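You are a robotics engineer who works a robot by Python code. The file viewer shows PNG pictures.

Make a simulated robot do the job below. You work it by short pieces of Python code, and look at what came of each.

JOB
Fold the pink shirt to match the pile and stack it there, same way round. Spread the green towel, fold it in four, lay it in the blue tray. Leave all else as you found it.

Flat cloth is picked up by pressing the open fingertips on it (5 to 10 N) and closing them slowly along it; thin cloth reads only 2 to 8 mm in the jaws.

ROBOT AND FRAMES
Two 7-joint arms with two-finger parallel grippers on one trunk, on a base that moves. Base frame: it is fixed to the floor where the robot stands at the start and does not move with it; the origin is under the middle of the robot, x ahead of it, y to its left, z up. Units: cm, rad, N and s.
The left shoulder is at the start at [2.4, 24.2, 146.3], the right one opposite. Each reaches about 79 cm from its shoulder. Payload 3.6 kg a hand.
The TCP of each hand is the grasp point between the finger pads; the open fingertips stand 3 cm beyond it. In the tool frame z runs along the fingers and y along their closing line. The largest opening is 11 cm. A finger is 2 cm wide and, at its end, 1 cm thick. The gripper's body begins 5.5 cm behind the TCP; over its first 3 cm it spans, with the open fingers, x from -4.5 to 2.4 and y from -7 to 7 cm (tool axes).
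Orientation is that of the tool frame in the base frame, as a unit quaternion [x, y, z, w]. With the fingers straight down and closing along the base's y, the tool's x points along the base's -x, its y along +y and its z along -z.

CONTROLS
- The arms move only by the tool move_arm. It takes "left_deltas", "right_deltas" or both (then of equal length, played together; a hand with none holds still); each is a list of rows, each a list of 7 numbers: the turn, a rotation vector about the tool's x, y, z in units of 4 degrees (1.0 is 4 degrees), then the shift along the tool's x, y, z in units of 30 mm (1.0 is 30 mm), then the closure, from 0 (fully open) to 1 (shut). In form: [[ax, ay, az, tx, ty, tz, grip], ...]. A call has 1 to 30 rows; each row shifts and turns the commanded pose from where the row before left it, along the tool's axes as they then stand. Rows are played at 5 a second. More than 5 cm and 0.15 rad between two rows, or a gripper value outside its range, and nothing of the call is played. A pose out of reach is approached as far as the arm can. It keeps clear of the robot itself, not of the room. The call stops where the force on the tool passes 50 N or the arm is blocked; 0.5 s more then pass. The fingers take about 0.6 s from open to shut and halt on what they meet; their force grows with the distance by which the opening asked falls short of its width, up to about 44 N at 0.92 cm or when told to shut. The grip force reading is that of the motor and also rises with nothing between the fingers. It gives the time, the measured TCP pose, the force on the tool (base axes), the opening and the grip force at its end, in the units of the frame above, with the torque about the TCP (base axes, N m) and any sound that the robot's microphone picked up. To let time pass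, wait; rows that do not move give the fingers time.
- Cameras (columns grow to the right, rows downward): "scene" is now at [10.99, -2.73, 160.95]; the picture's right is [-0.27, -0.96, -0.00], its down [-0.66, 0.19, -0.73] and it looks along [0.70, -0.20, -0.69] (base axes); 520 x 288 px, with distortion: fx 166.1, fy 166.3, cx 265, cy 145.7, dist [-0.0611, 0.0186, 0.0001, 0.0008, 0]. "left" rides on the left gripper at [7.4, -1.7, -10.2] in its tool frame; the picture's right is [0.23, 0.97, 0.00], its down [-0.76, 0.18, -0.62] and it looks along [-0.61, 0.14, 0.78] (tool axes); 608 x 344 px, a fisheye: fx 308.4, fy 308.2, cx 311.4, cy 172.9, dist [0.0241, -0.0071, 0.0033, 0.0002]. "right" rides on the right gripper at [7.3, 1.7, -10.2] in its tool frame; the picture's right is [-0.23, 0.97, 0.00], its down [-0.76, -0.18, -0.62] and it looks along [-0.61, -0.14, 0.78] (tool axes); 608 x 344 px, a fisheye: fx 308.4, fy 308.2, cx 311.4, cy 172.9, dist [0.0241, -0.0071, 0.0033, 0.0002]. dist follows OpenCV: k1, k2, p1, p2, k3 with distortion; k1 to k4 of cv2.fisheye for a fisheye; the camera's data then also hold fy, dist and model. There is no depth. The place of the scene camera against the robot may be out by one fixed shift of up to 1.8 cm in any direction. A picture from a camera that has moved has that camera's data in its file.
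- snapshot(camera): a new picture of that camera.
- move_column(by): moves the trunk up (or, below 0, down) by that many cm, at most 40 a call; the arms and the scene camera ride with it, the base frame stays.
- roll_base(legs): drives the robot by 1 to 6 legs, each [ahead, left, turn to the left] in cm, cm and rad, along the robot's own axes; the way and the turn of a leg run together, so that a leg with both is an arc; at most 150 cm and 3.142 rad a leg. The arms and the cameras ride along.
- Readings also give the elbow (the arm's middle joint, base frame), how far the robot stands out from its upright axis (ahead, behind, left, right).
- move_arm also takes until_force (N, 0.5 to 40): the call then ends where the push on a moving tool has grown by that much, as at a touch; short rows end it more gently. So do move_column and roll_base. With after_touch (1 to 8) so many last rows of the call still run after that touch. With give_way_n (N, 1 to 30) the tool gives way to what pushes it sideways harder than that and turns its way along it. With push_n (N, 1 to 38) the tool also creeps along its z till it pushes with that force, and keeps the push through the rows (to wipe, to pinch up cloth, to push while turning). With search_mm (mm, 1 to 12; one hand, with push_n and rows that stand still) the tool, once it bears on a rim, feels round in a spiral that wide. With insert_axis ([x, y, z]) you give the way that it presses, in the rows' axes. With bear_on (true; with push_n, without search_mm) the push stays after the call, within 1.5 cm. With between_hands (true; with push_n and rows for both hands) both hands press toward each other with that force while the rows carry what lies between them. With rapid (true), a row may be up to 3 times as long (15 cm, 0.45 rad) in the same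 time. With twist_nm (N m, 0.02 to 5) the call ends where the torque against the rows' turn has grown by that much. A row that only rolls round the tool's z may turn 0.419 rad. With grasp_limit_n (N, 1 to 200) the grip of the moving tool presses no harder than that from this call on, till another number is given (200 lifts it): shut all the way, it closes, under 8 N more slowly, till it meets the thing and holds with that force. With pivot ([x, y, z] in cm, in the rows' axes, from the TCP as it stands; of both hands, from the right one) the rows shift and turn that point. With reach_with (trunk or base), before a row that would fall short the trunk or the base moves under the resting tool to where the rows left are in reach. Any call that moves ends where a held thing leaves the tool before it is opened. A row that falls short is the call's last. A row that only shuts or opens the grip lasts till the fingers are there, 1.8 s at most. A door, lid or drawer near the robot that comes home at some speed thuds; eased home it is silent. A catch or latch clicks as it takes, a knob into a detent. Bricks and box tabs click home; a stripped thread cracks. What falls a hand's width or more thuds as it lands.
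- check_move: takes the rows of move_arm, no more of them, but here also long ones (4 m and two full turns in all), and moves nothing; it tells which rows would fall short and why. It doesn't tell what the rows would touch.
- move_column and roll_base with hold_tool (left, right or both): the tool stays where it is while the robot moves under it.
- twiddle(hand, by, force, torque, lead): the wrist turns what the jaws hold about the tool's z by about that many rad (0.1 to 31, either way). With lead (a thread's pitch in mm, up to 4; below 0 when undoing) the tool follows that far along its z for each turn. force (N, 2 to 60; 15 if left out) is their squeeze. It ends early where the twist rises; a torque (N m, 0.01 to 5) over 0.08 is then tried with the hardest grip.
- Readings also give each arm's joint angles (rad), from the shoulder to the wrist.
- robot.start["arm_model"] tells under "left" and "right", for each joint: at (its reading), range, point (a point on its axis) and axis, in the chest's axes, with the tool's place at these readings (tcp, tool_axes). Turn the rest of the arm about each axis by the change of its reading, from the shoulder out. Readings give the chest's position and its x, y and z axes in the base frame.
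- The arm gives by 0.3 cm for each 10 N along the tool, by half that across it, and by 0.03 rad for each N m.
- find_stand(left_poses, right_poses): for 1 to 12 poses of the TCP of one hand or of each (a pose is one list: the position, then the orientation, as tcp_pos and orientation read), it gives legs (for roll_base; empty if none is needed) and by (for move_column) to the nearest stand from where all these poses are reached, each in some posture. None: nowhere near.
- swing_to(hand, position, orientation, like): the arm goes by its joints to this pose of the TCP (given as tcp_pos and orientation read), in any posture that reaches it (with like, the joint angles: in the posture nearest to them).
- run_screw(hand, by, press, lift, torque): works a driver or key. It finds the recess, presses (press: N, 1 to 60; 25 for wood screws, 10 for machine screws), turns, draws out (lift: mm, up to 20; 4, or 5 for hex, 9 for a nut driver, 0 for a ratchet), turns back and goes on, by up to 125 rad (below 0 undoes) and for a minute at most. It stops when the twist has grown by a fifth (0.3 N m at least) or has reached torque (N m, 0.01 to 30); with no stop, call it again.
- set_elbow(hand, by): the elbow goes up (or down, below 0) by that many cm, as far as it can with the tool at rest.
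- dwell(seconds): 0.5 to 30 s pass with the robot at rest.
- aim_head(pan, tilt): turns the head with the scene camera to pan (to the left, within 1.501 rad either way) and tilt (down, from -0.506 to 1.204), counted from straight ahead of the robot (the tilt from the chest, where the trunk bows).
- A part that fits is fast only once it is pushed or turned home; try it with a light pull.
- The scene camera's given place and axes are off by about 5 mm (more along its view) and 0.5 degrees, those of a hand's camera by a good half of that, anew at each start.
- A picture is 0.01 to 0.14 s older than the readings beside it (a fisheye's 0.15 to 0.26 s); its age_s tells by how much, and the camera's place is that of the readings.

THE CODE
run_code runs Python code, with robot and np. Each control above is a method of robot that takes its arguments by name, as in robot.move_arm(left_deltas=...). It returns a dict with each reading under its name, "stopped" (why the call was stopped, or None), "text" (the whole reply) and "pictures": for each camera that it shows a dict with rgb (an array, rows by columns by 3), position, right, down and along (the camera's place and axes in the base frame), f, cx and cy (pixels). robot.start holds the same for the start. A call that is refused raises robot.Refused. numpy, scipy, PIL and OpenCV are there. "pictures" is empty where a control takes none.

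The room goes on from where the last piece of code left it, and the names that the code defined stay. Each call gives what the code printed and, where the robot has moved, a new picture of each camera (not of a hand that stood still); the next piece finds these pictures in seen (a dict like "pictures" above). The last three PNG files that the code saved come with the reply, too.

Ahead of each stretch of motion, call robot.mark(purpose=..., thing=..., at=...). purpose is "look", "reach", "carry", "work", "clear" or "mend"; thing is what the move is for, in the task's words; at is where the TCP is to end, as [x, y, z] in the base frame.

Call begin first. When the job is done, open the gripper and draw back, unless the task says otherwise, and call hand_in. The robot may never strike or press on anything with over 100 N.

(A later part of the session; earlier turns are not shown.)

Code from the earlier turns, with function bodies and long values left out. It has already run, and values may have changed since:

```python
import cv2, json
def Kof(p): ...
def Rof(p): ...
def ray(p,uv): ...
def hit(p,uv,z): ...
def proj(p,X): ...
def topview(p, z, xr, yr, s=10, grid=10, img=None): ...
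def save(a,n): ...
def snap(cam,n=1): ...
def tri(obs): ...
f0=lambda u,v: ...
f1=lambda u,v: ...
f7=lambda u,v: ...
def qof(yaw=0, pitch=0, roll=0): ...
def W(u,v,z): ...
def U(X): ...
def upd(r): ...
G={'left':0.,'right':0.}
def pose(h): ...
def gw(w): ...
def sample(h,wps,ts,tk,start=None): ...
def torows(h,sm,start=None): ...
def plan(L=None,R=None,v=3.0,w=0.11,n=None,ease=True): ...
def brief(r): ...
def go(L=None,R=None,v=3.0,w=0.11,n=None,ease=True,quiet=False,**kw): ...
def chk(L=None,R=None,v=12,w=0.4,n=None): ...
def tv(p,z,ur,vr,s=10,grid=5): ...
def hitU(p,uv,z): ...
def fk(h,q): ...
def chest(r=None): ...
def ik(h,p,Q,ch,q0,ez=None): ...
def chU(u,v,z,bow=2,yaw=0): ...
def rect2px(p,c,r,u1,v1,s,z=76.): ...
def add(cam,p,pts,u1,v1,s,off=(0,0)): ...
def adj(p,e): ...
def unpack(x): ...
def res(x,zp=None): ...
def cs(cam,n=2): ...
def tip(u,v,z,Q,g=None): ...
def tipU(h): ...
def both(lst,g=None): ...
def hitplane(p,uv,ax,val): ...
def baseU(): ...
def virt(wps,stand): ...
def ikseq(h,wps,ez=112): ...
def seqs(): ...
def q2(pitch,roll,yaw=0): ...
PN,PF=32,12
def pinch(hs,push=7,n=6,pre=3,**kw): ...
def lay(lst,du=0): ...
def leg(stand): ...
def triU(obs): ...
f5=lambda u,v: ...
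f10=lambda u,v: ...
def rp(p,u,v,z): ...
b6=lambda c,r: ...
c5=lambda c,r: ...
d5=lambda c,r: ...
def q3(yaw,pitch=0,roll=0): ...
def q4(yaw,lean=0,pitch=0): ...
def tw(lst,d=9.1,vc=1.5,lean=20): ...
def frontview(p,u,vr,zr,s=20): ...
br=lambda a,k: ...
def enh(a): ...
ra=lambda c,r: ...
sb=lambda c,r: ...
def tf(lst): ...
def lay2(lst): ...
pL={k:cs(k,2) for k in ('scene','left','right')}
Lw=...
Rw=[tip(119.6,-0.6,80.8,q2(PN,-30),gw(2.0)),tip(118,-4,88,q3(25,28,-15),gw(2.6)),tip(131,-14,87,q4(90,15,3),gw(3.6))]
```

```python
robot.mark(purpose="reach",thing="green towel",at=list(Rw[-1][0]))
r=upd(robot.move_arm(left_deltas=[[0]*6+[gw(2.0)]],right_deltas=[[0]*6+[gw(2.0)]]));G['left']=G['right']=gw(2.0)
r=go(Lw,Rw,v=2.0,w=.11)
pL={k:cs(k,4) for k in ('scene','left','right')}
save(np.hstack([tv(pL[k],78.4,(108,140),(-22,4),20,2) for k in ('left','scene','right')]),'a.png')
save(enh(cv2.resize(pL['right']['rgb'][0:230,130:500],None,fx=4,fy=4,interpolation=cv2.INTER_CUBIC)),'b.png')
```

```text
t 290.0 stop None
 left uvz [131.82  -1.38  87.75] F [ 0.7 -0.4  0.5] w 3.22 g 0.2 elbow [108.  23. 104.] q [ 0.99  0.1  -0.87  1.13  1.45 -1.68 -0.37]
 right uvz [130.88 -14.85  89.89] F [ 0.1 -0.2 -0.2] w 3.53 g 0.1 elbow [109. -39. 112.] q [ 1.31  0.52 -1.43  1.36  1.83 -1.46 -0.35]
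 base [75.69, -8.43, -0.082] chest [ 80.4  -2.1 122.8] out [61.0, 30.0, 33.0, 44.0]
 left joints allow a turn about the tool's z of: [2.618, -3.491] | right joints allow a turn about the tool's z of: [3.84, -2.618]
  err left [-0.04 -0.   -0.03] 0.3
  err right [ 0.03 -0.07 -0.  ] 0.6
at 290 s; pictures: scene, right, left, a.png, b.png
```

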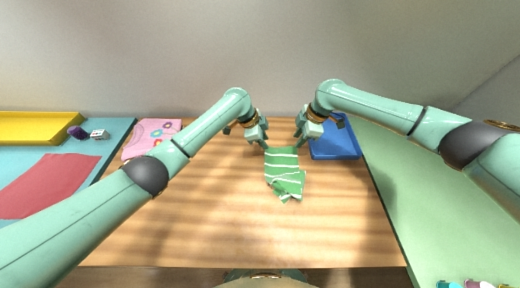

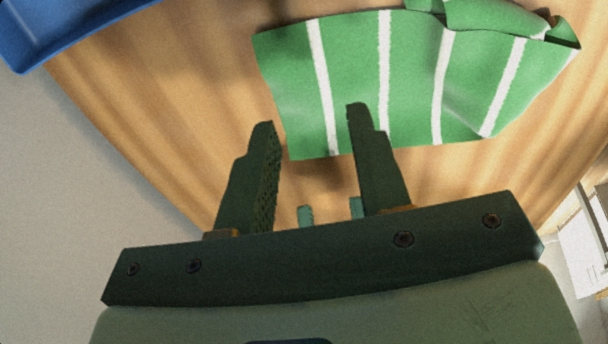

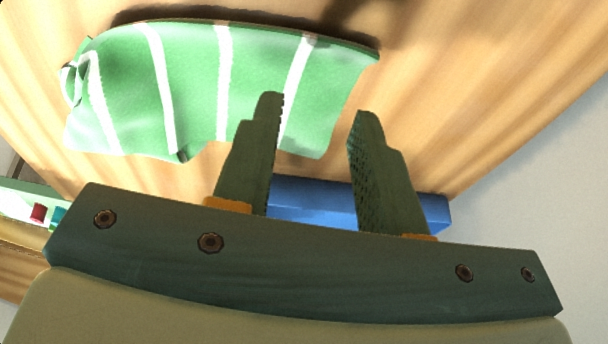

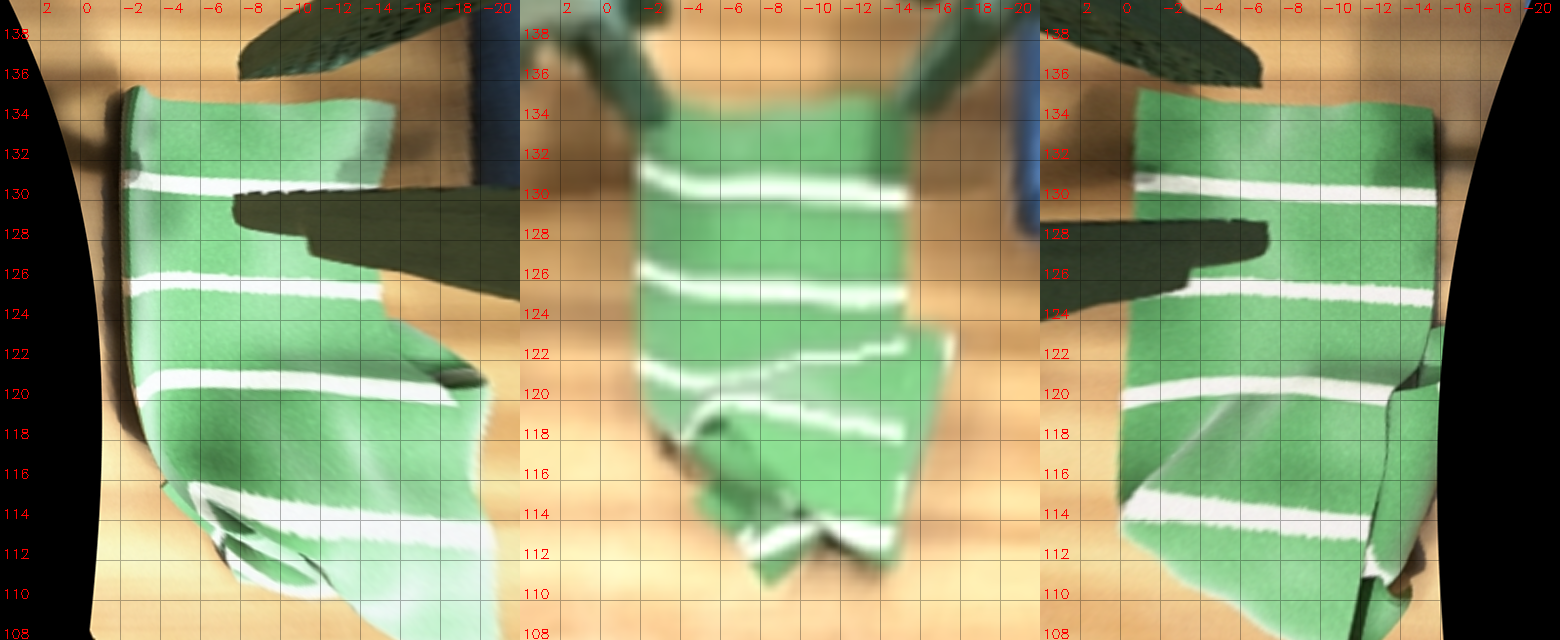

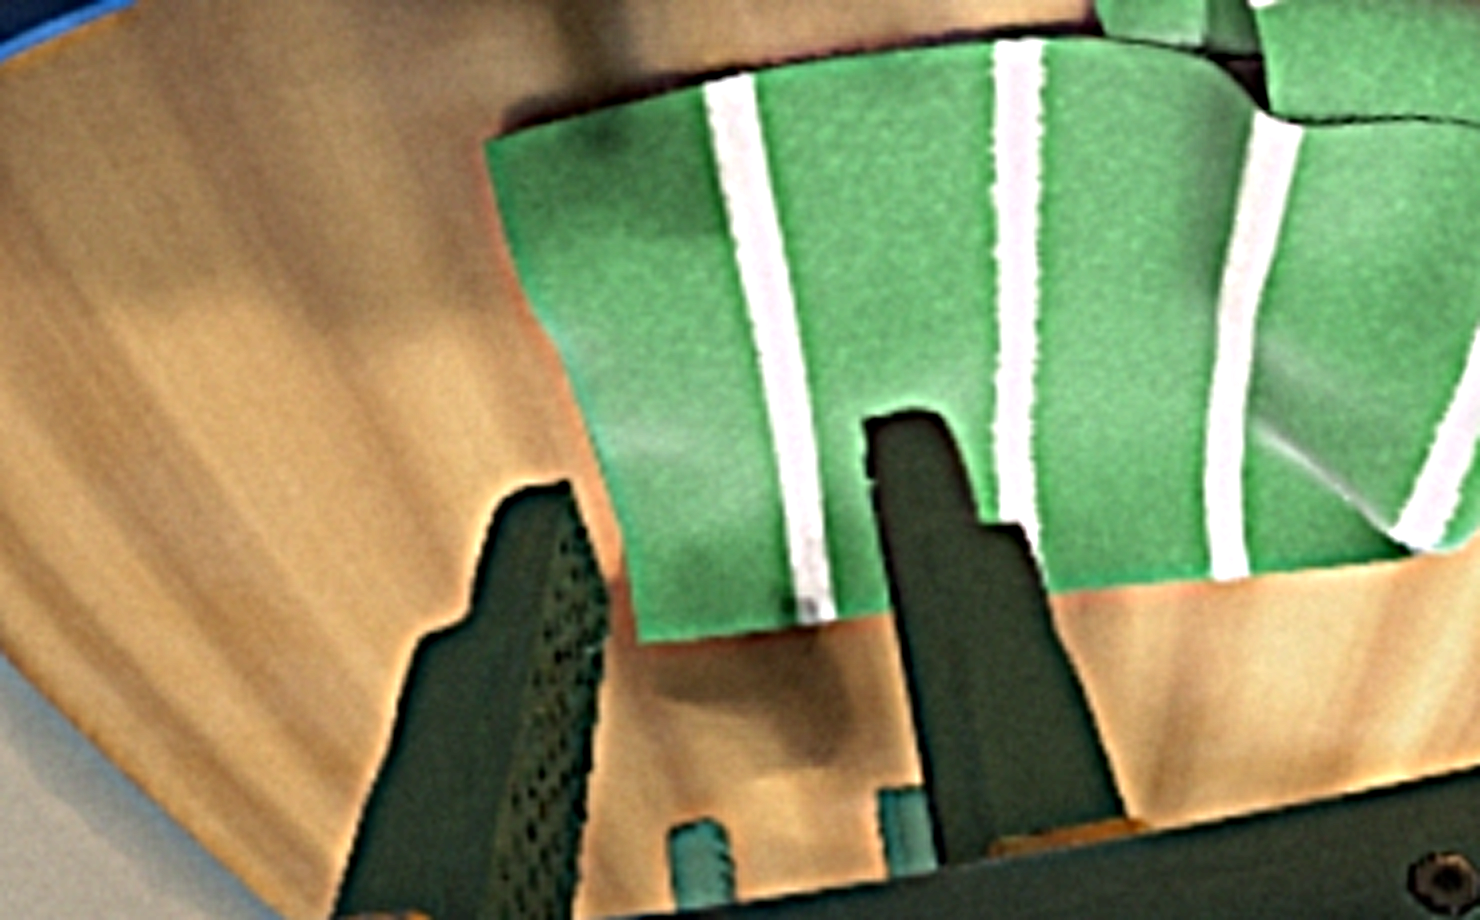

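```python
Q=q4(90,12,7)
Rw=[tip(133.15,-13.2,80.6,Q,gw(4.6))]
t=chk(None,Rw+[tip(133.15,-13.2,78.3,Q)],v=3,w=.15)
if 'every row' in t:
    robot.mark(purpose="reach",thing="green towel",at=list(tip(133.15,-13.2,78.7,Q)[0]))
    r=go(None,Rw,v=2.0,w=.08,quiet=True)
    r=go(None,[tip(133.15,-13.2,77.8,Q)],v=0.45,ease=False,until_force=3,quiet=True);z0=tipU('right')[2];print(r['stopped'],tipU('right'),r['right_wrist_force'])
    robot.mark(purpose="work",thing="green towel",at=list(tip(131.7,-13.2,z0,Q)[0]))
    r=go(None,[tip(131.7,-13.2,z0-0.06,Q)],v=0.4,ease=False)
    p=cs('right',3);save(enh(cv2.resize(p['rgb'][20:230,180:460],None,fx=4.5,fy=4.5,interpolation=cv2.INTER_CUBIC)),'b.png')
    save(tv(p,78.2,(124,138),(-19,-5),50,1),'a.png')
```

```text
every row is in reach
stopped in row 7 (right hand): the force on the tool changed by as much as was asked; the commanded pose now lies on the row's line, as far along as the tool got [133.17608581 -13.20841783  78.69501266] [0.6, 0.0, 0.8]
t 294.5 stop None
 left uvz [131.8   -1.37  87.74] F [ 0.7 -0.3  0.3] w 3.22 g 0.0 elbow [108.  23. 104.] q [ 0.99  0.1  -0.87  1.13  1.46 -1.68 -0.37]
 right uvz [131.32 -13.87  81.6 ] F [0.9 0.1 2. ] w 4.61 g 0.1 elbow [108. -36. 108.] q [ 1.17  0.42 -1.46  1.22  1.57 -1.27 -0.42]
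 base [75.69, -8.43, -0.082] chest [ 80.4  -2.1 122.8] out [61.0, 30.0, 33.0, 41.0]
 right joints allow a turn about the tool's z of: [3.316, -2.443]
  err right [-0.03 -0.05  0.05] 0.4
at 295 s; pictures: scene, right, b.png, a.png
```

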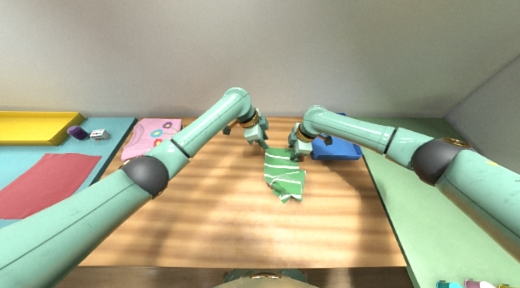

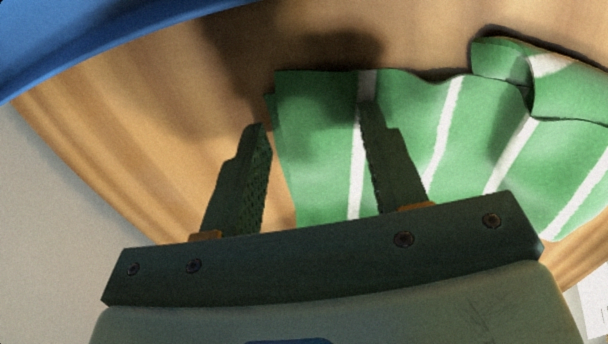

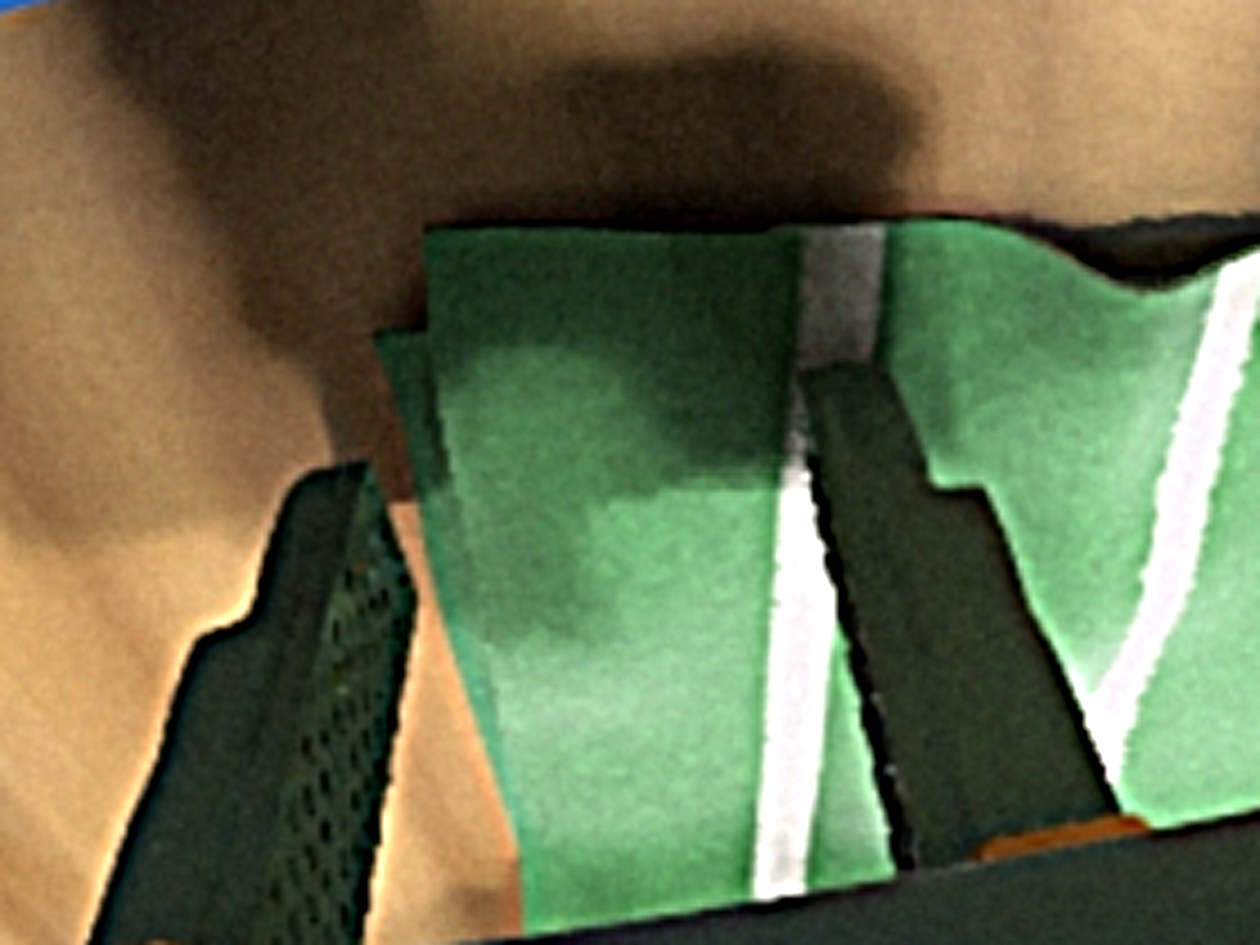

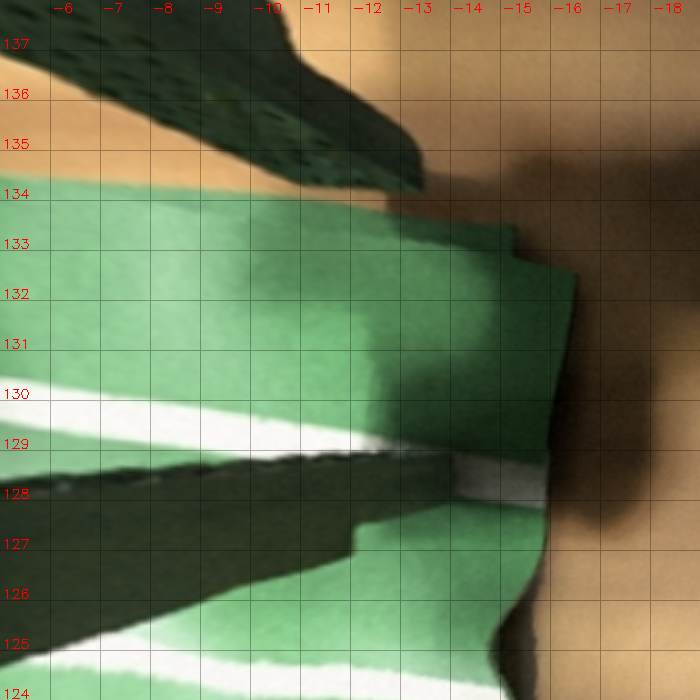

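```python
r=go(None,[tip(130.6,-13.2,z0-0.06,Q)],v=0.4,ease=False,quiet=True)
p=cs('right',3)
save(enh(tv(p,78.2,(124,138),(-19,-5),50,1)),'a.png');print(tipU('right'),r['right_wrist_force'])
```

```text
[130.64228137 -13.15918593  78.66033258] [1.5, -0.1, 3.0]
at 296 s; pictures: scene, right, a.png
```

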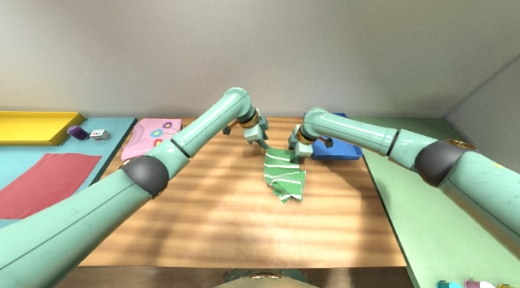

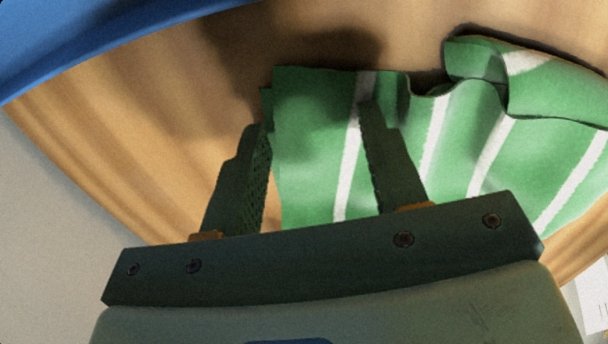

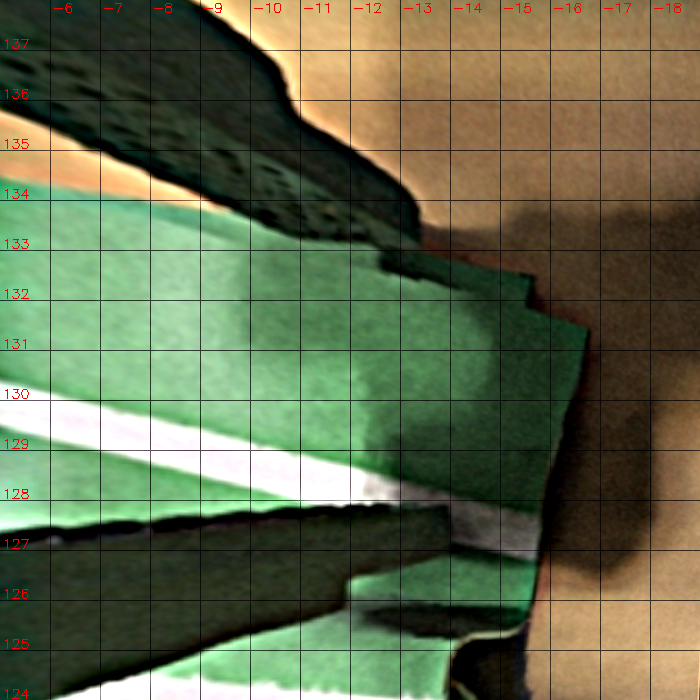

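```python
Q=q4(90,12,0)
robot.mark(purpose="reach",thing="green towel",at=list(tip(130.2,-13.2,78.3,Q)[0]))
r=go([tip(132.4,-3.4,83,q4(-92,20,0)),tip(132.6,-3.5,81.2,q4(-94,20,0),gw(3.6))],[tip(130.2,-13.2,78.6,q4(90,12,6),gw(3.75)),tip(130.2,-13.2,78.28,Q)],v=1.0,w=0.04,ease=False)
pL={k:cs(k,3) for k in ('left','right')}
save(np.hstack([enh(tv(pL['left'],78.4,(124,138),(-12,2),50,1)),enh(tv(pL['right'],78.2,(124,138),(-19,-5),50,1))]),'a.png');print(tipU('right'),tipU('left'))
```

```text
t 297.1 stop None
 left uvz [132.67  -2.42  84.03] F [ 0.6 -0.3  0.3] w 3.53 g 0.1 elbow [109.  19. 106.] q [ 1.04 -0.03 -0.87  0.78  1.44 -1.61 -0.6 ]
 right uvz [130.11 -13.79  81.23] F [-0.8 -0.4  3.8] w 3.60 g 0.4 elbow [109. -35. 108.] q [ 1.18  0.38 -1.45  1.14  1.72 -1.37 -0.44]
 base [75.68, -8.43, -0.082] chest [ 80.4  -2.1 122.8] out [63.0, 30.0, 31.0, 40.0]
 left joints allow a turn about the tool's z of: [2.269, -3.665] | right joints allow a turn about the tool's z of: [3.491, -2.443]
  err left [0.   0.06 0.01] 0.1
  err right [-0.09  0.03  0.02] 0.5
[130.11716196 -13.1642594   78.29590525] [132.60060424  -3.44557801  81.21132427]
at 297 s; pictures: scene, right, left, a.png
```

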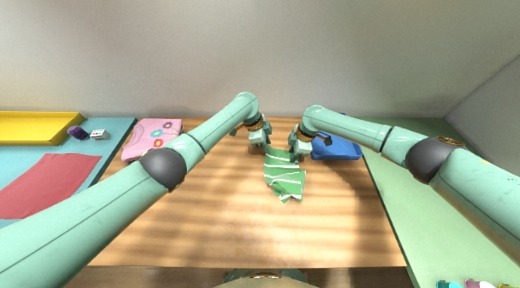

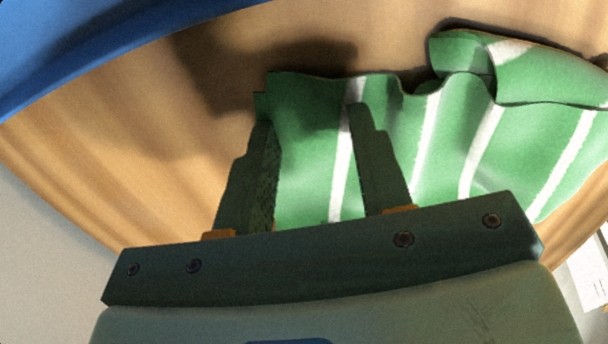

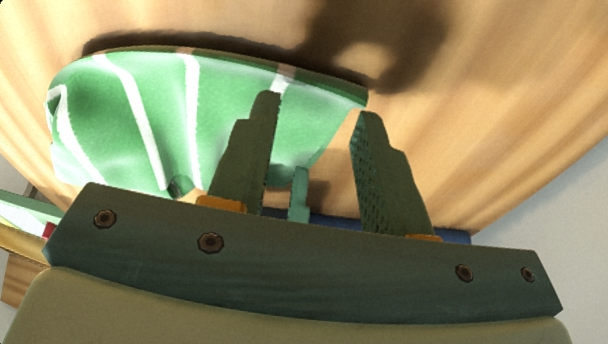

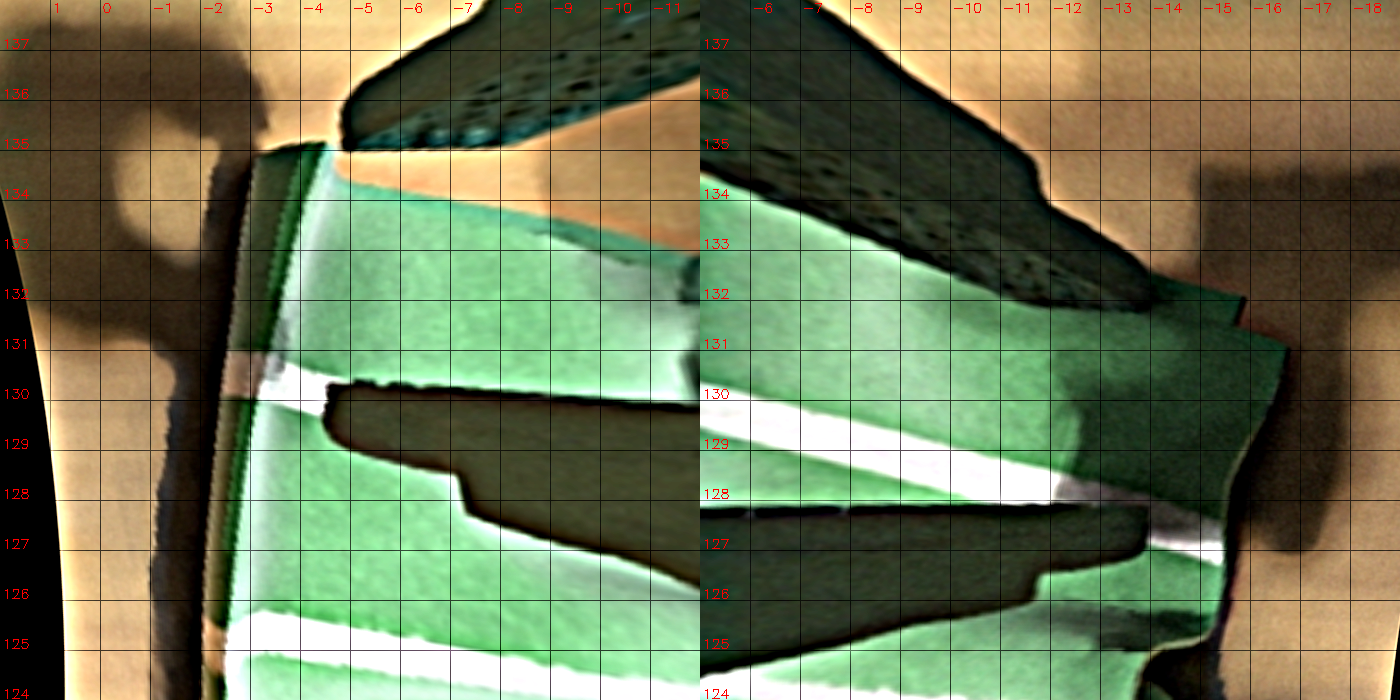

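```python
n=7;g0=G['right']
rows=[[0,0,0,0,0,0,g0]]*2+[[0,0,0,0,(3.6-0.4)/2/n/3,0,float(g0+(1-g0)*(i+1)/n)] for i in range(n)]+[[0,0,0,0,0,0,1.]]
robot.mark(purpose="work",thing="green towel",at=list(tip(128.5,-13.2,78.2,Q)[0]))
r=upd(robot.move_arm(right_deltas=rows,push_n=7));G['right']=1.;brief(r);print(tipU('right'))
pL={k:cs(k,3) for k in ('left','right')}
save(enh(cv2.resize(br(pL['right']['rgb'][20:200,200:440],1.5),None,fx=5,fy=5,interpolation=cv2.INTER_CUBIC)),'b.png')
save(np.hstack([enh(tv(pL['left'],78.4,(122,138),(-14,2),44,1)),enh(cv2.resize(pL['left']['rgb'][40:216,220:400],None,fx=4,fy=4,interpolation=cv2.INTER_CUBIC))]),'a.png')
```

```text
t 299.3 stop None
 left uvz [132.67  -2.41  84.02] F [ 0.9 -0.3  0.6] w 3.53 g 0.0 elbow [109.  19. 106.] q [ 1.04 -0.03 -0.87  0.78  1.44 -1.61 -0.6 ]
 right uvz [128.67 -13.72  81.2 ] F [ 2.5 -0.3  7.6] w 0.22 g 44.4 elbow [108. -36. 108.] q [ 1.17  0.42 -1.47  1.24  1.69 -1.37 -0.39]
 base [75.69, -8.43, -0.082] chest [ 80.4  -2.1 122.8] out [63.0, 30.0, 31.0, 41.0]
 right joints allow a turn about the tool's z of: [3.316, -2.618]
[128.69149333 -13.09127317  78.26615875]
at 299 s; pictures: scene, right, b.png, a.png
```

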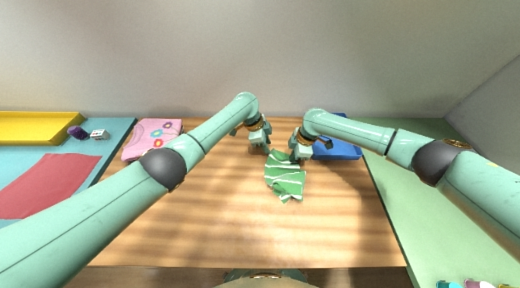

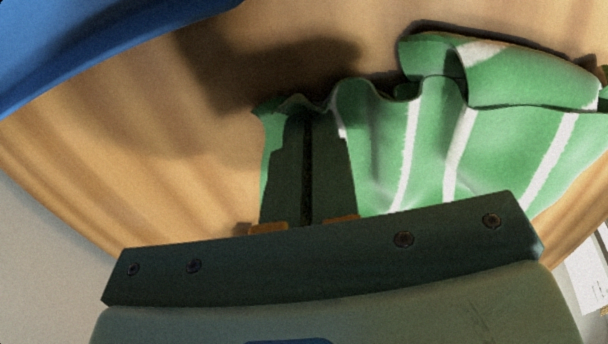

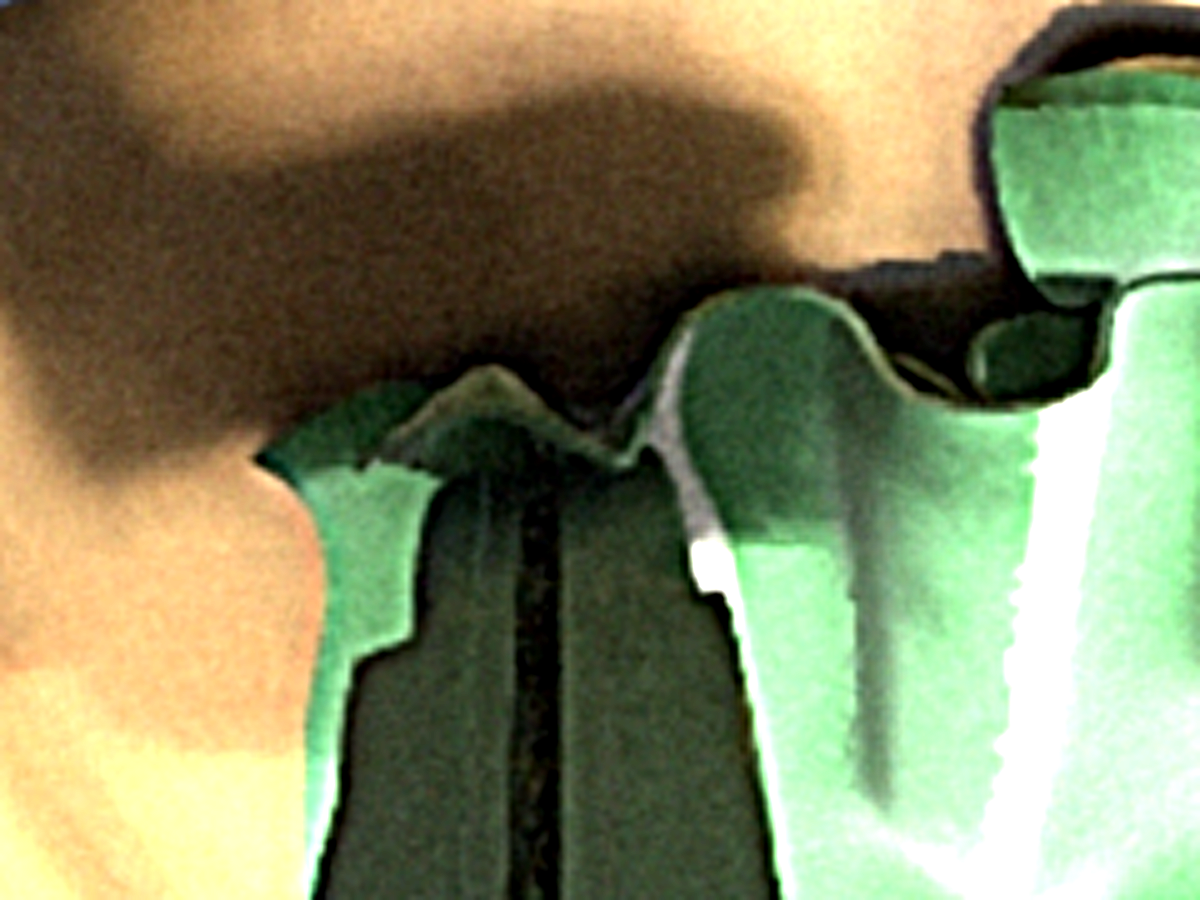

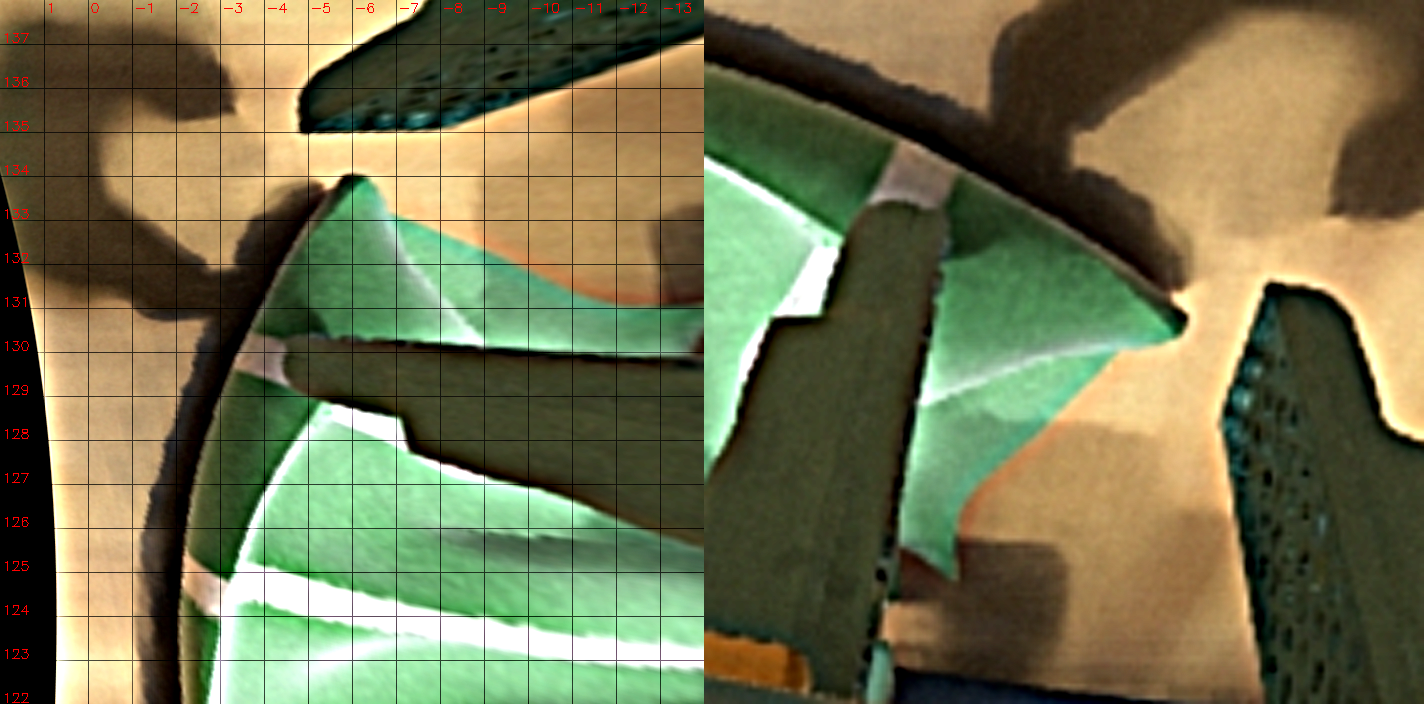

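```python
r=upd(robot.dwell(seconds=0.5));print(U(r['right_wrist_force']),U(r['right_wrist_torque']),U(r['left_wrist_torque']))
p,Qm=pose('right');print('tilt err',np.degrees(U((Qm*q4(90,12,0).inv()).as_rotvec())))
save(np.hstack([enh(br(tv(pL['right'],78.1,(122,136),(-19,-5),50,1),1.4)),enh(tv(cs('scene',5),78.2,(122,136),(-17,-1),50,1))]),'a.png')
```

```text
[ 2.31684417 -0.11060325  7.6       ] [-0.01747555 -0.03153736  0.03      ] [0.06648847 0.04559916 0.        ]
tilt err [-0.03821967 -0.3886813  -0.15180592]
at 300 s; pictures: scene, a.png
```

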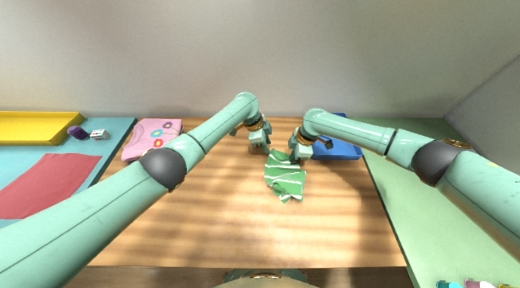

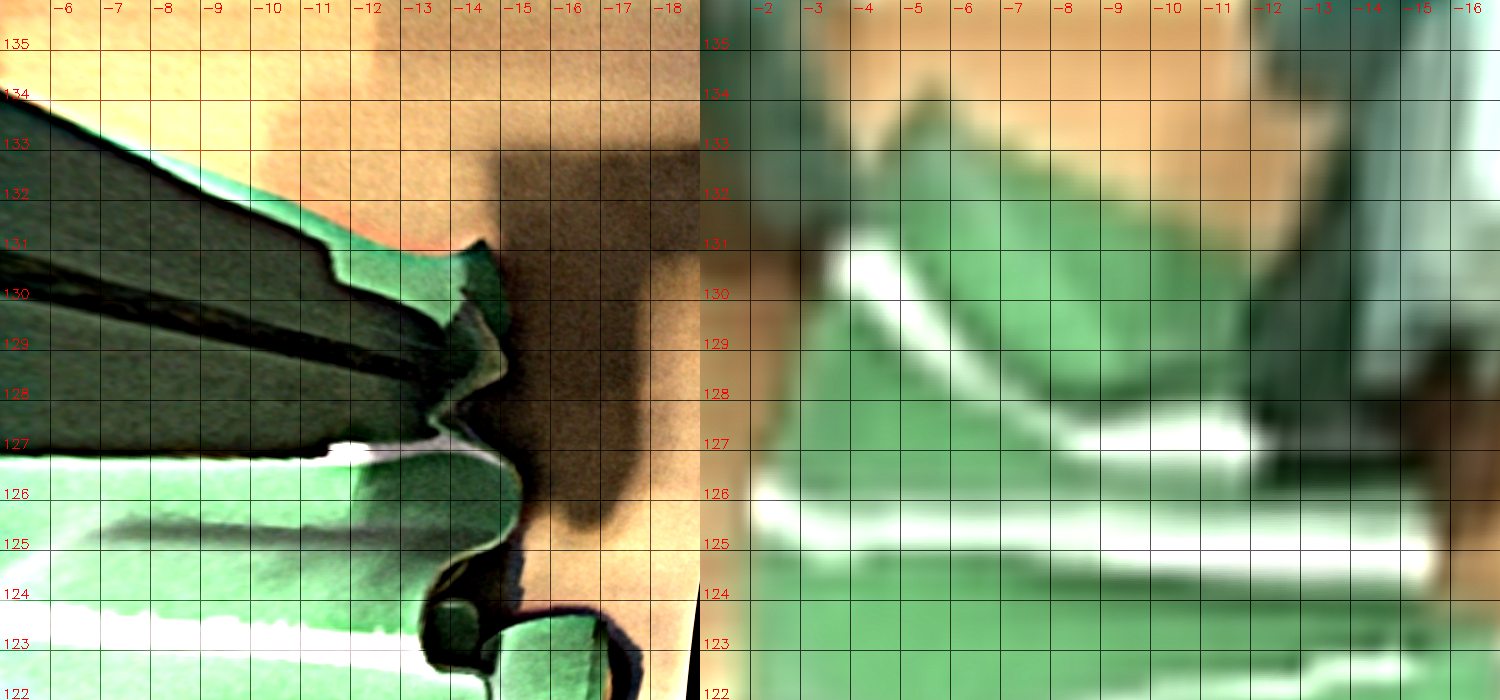

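```python
robot.mark(purpose="mend",thing="green towel",at=list(tip(130,-13.5,81.5,Q)[0]))
r=go(None,[tip(130,-13.5,81.5,q4(90,15,0))],v=0.9,ease=False)
pL={k:cs(k,3) for k in ('scene','left','right')}
save(enh(cv2.resize(br(pL['right']['rgb'][0:200,180:460],1.4),None,fx=5,fy=5,interpolation=cv2.INTER_CUBIC)),'b.png')
save(enh(cv2.resize(pL['left']['rgb'][20:230,150:420],None,fx=4,fy=4,interpolation=cv2.INTER_CUBIC)),'a.png')
```

```text
t 301.1 stop None
 left uvz [132.7   -2.4   84.01] F [ 0.9 -0.6  0.5] w 3.53 g 0.1 elbow [109.  19. 106.] q [ 1.04 -0.03 -0.87  0.78  1.44 -1.61 -0.6 ]
 right uvz [129.86 -14.29  84.11] F [ 0.2  0.1 -0.1] w 0.22 g 44.0 elbow [108. -37. 109.] q [ 1.2   0.45 -1.42  1.25  1.78 -1.41 -0.42]
 base [75.69, -8.43, -0.082] chest [ 80.4  -2.1 122.8] out [63.0, 30.0, 31.0, 42.0]
 right joints allow a turn about the tool's z of: [3.491, -2.618]
  err right [-0.14 -0.02 -0.29] 0.3
at 301 s; pictures: scene, right, b.png, a.png
```

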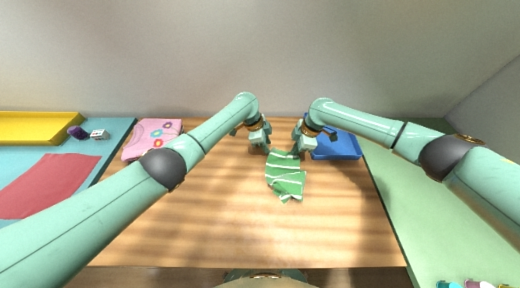

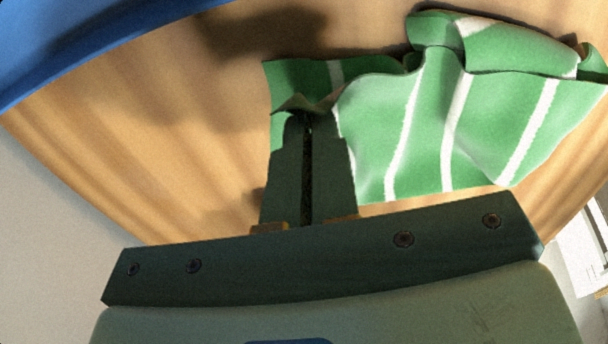

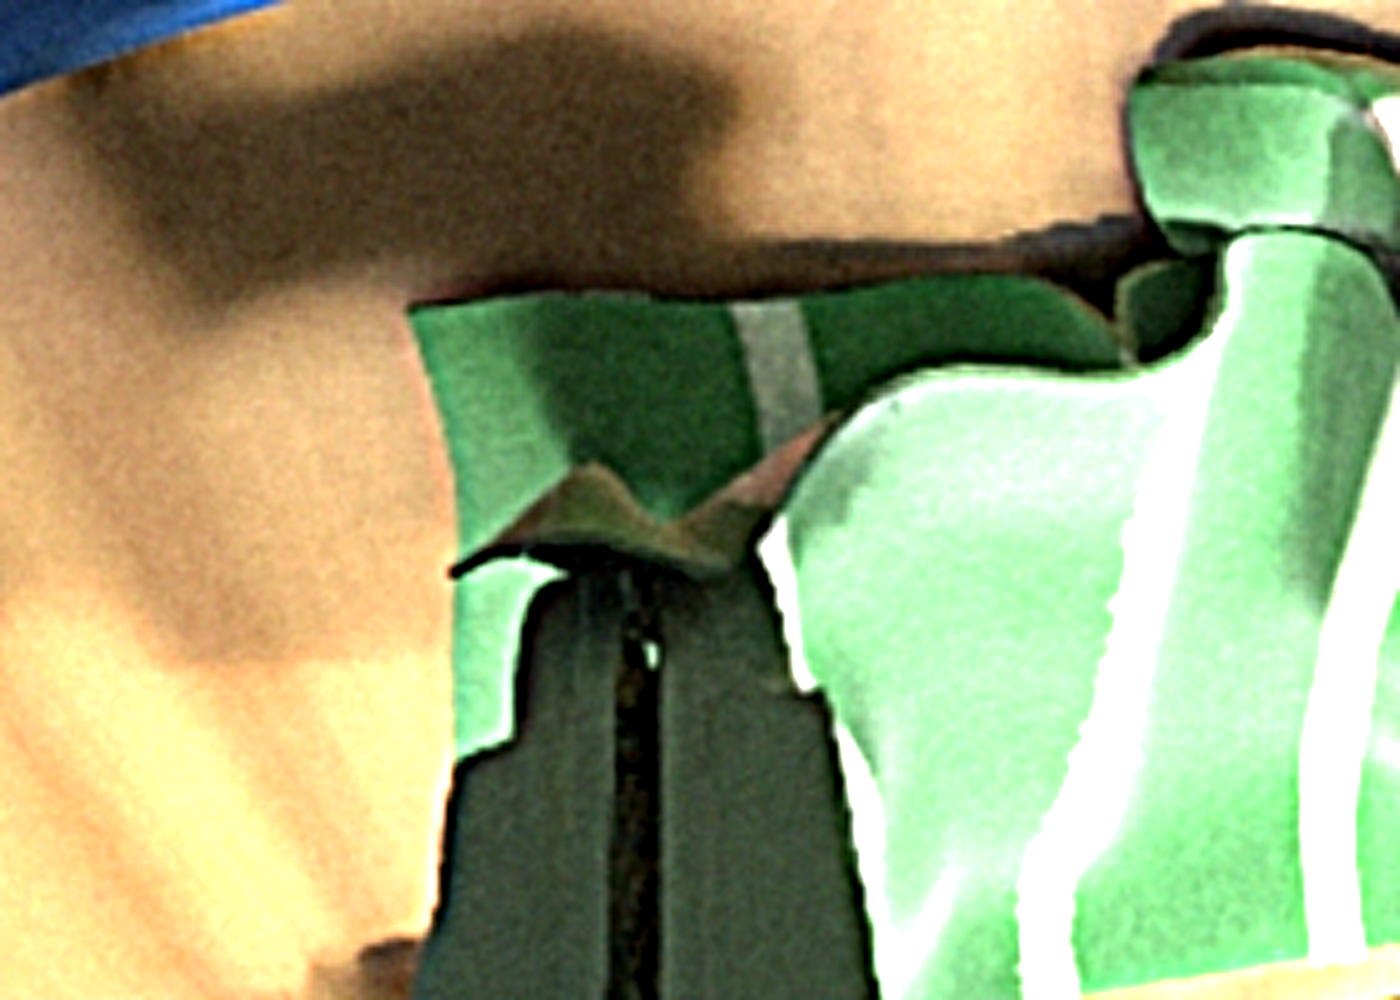

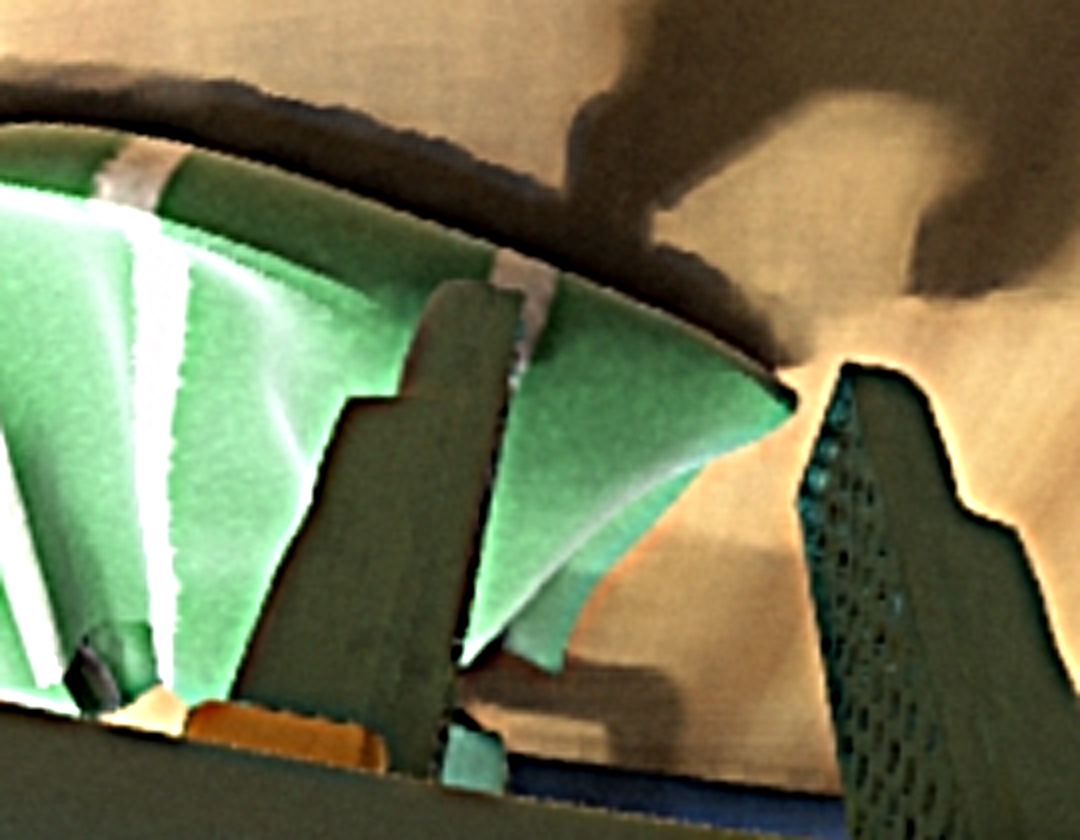

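```python
robot.mark(purpose="mend",thing="green towel",at=list(W(122,-27,94)))
r=go(None,[tip(130.3,-14,79.4,q4(90,15,0))],v=0.9,ease=False,quiet=True)
Rw=[tip(130.3,-14.3,80.4,q4(90,15,0),gw(2)),tip(127,-19,88,q4(90,25,0),gw(4)),tip(119,-29,93,q4(90,45,0),gw(8))]
Lw=[tip(132.4,-3.6,81.6,q4(-90,20,0)),tip(131.5,-4,83,q4(-60,21,0)),tip(131.2,-4.3,83,q4(-25,22,0),gw(4.2))]
t=chk(Lw,Rw,v=2,w=.15)
if 'every row' in t:
    r=upd(robot.move_arm(right_deltas=[[0]*6+[gw(2.0)]]));G['right']=gw(2.0)
    r=go(Lw,Rw,v=2.4,w=.11)
    pL={k:cs(k,3) for k in ('scene','left','right')}
    save(np.hstack([enh(tv(pL[k],79,(120,138),(-18,2),26,1)) for k in ('left','scene','right')]),'a.png')
```

```text
every row is in reach
t 306.2 stop None
 left uvz [130.12  -3.91  85.77] F [ 0.6 -0.3  0.3] w 4.12 g 0.0 elbow [104.  20. 100.] q [ 0.83  0.01 -0.9   1.32  0.91 -1.71  0.96]
 right uvz [119.   -31.13  95.05] F [ 0.4 -0.1 -0.1] w 8.12 g 0.0 elbow [ 92. -55. 115.] q [ 0.92  1.23 -1.07  1.74  2.44 -1.3  -1.  ]
 base [75.69, -8.43, -0.082] chest [ 80.4  -2.1 122.8] out [57.0, 30.0, 31.0, 60.0]
 left joints allow a turn about the tool's z of: [4.189, -1.745] | right joints allow a turn about the tool's z of: [4.189, -2.967]
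  err left [-0.06 -0.08 -0.01] 0.3
  err right [-0.   -0.01 -0.07] 0.3
at 306 s; pictures: scene, right, left, a.png
```

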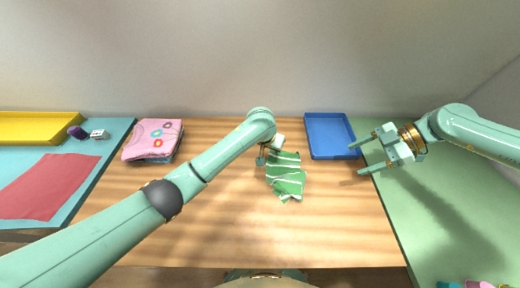

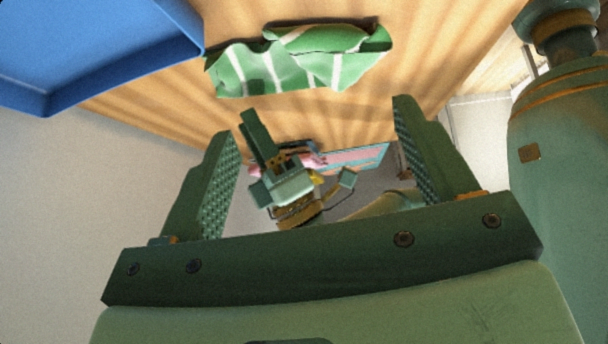

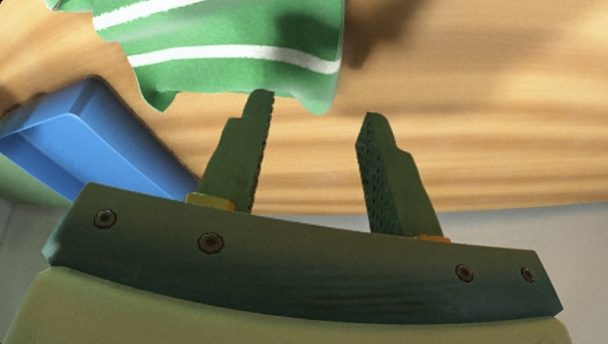

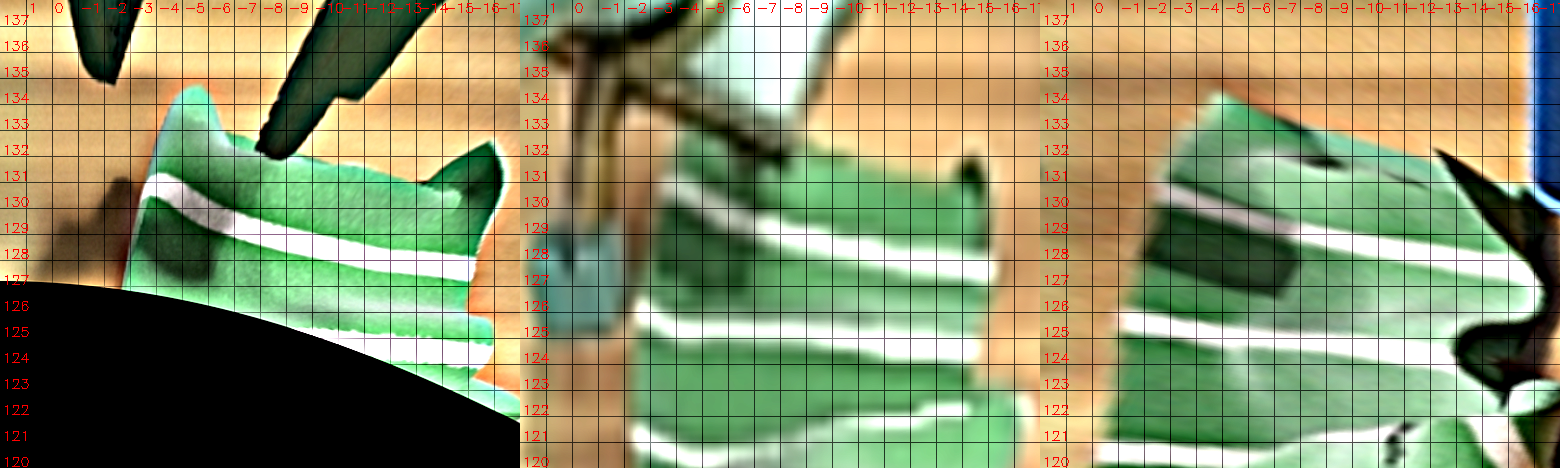

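```python
print(tipU('left'),tipU('right'),G,baseU())
ps=cs('scene',4); pl=cs('left',3); pr=cs('right',3)
save(br(pl['rgb'],1.0),'l.png'); save(br(pr['rgb'],1.0),'r.png')
save(tv(ps,78.5,(95,155),(-45,15),12,True),'t.png')
```

```text
[131.13557666  -4.36692406  82.98615979] [119.00822346 -29.01129569  92.92366253] {'left': 0.6181818181818182, 'right': 0.2727272727272727} (np.float64(76.12615836430825), np.float64(-2.202047386470613), np.float64(0.0))
at 306 s; pictures: l.png, r.png, t.png
```

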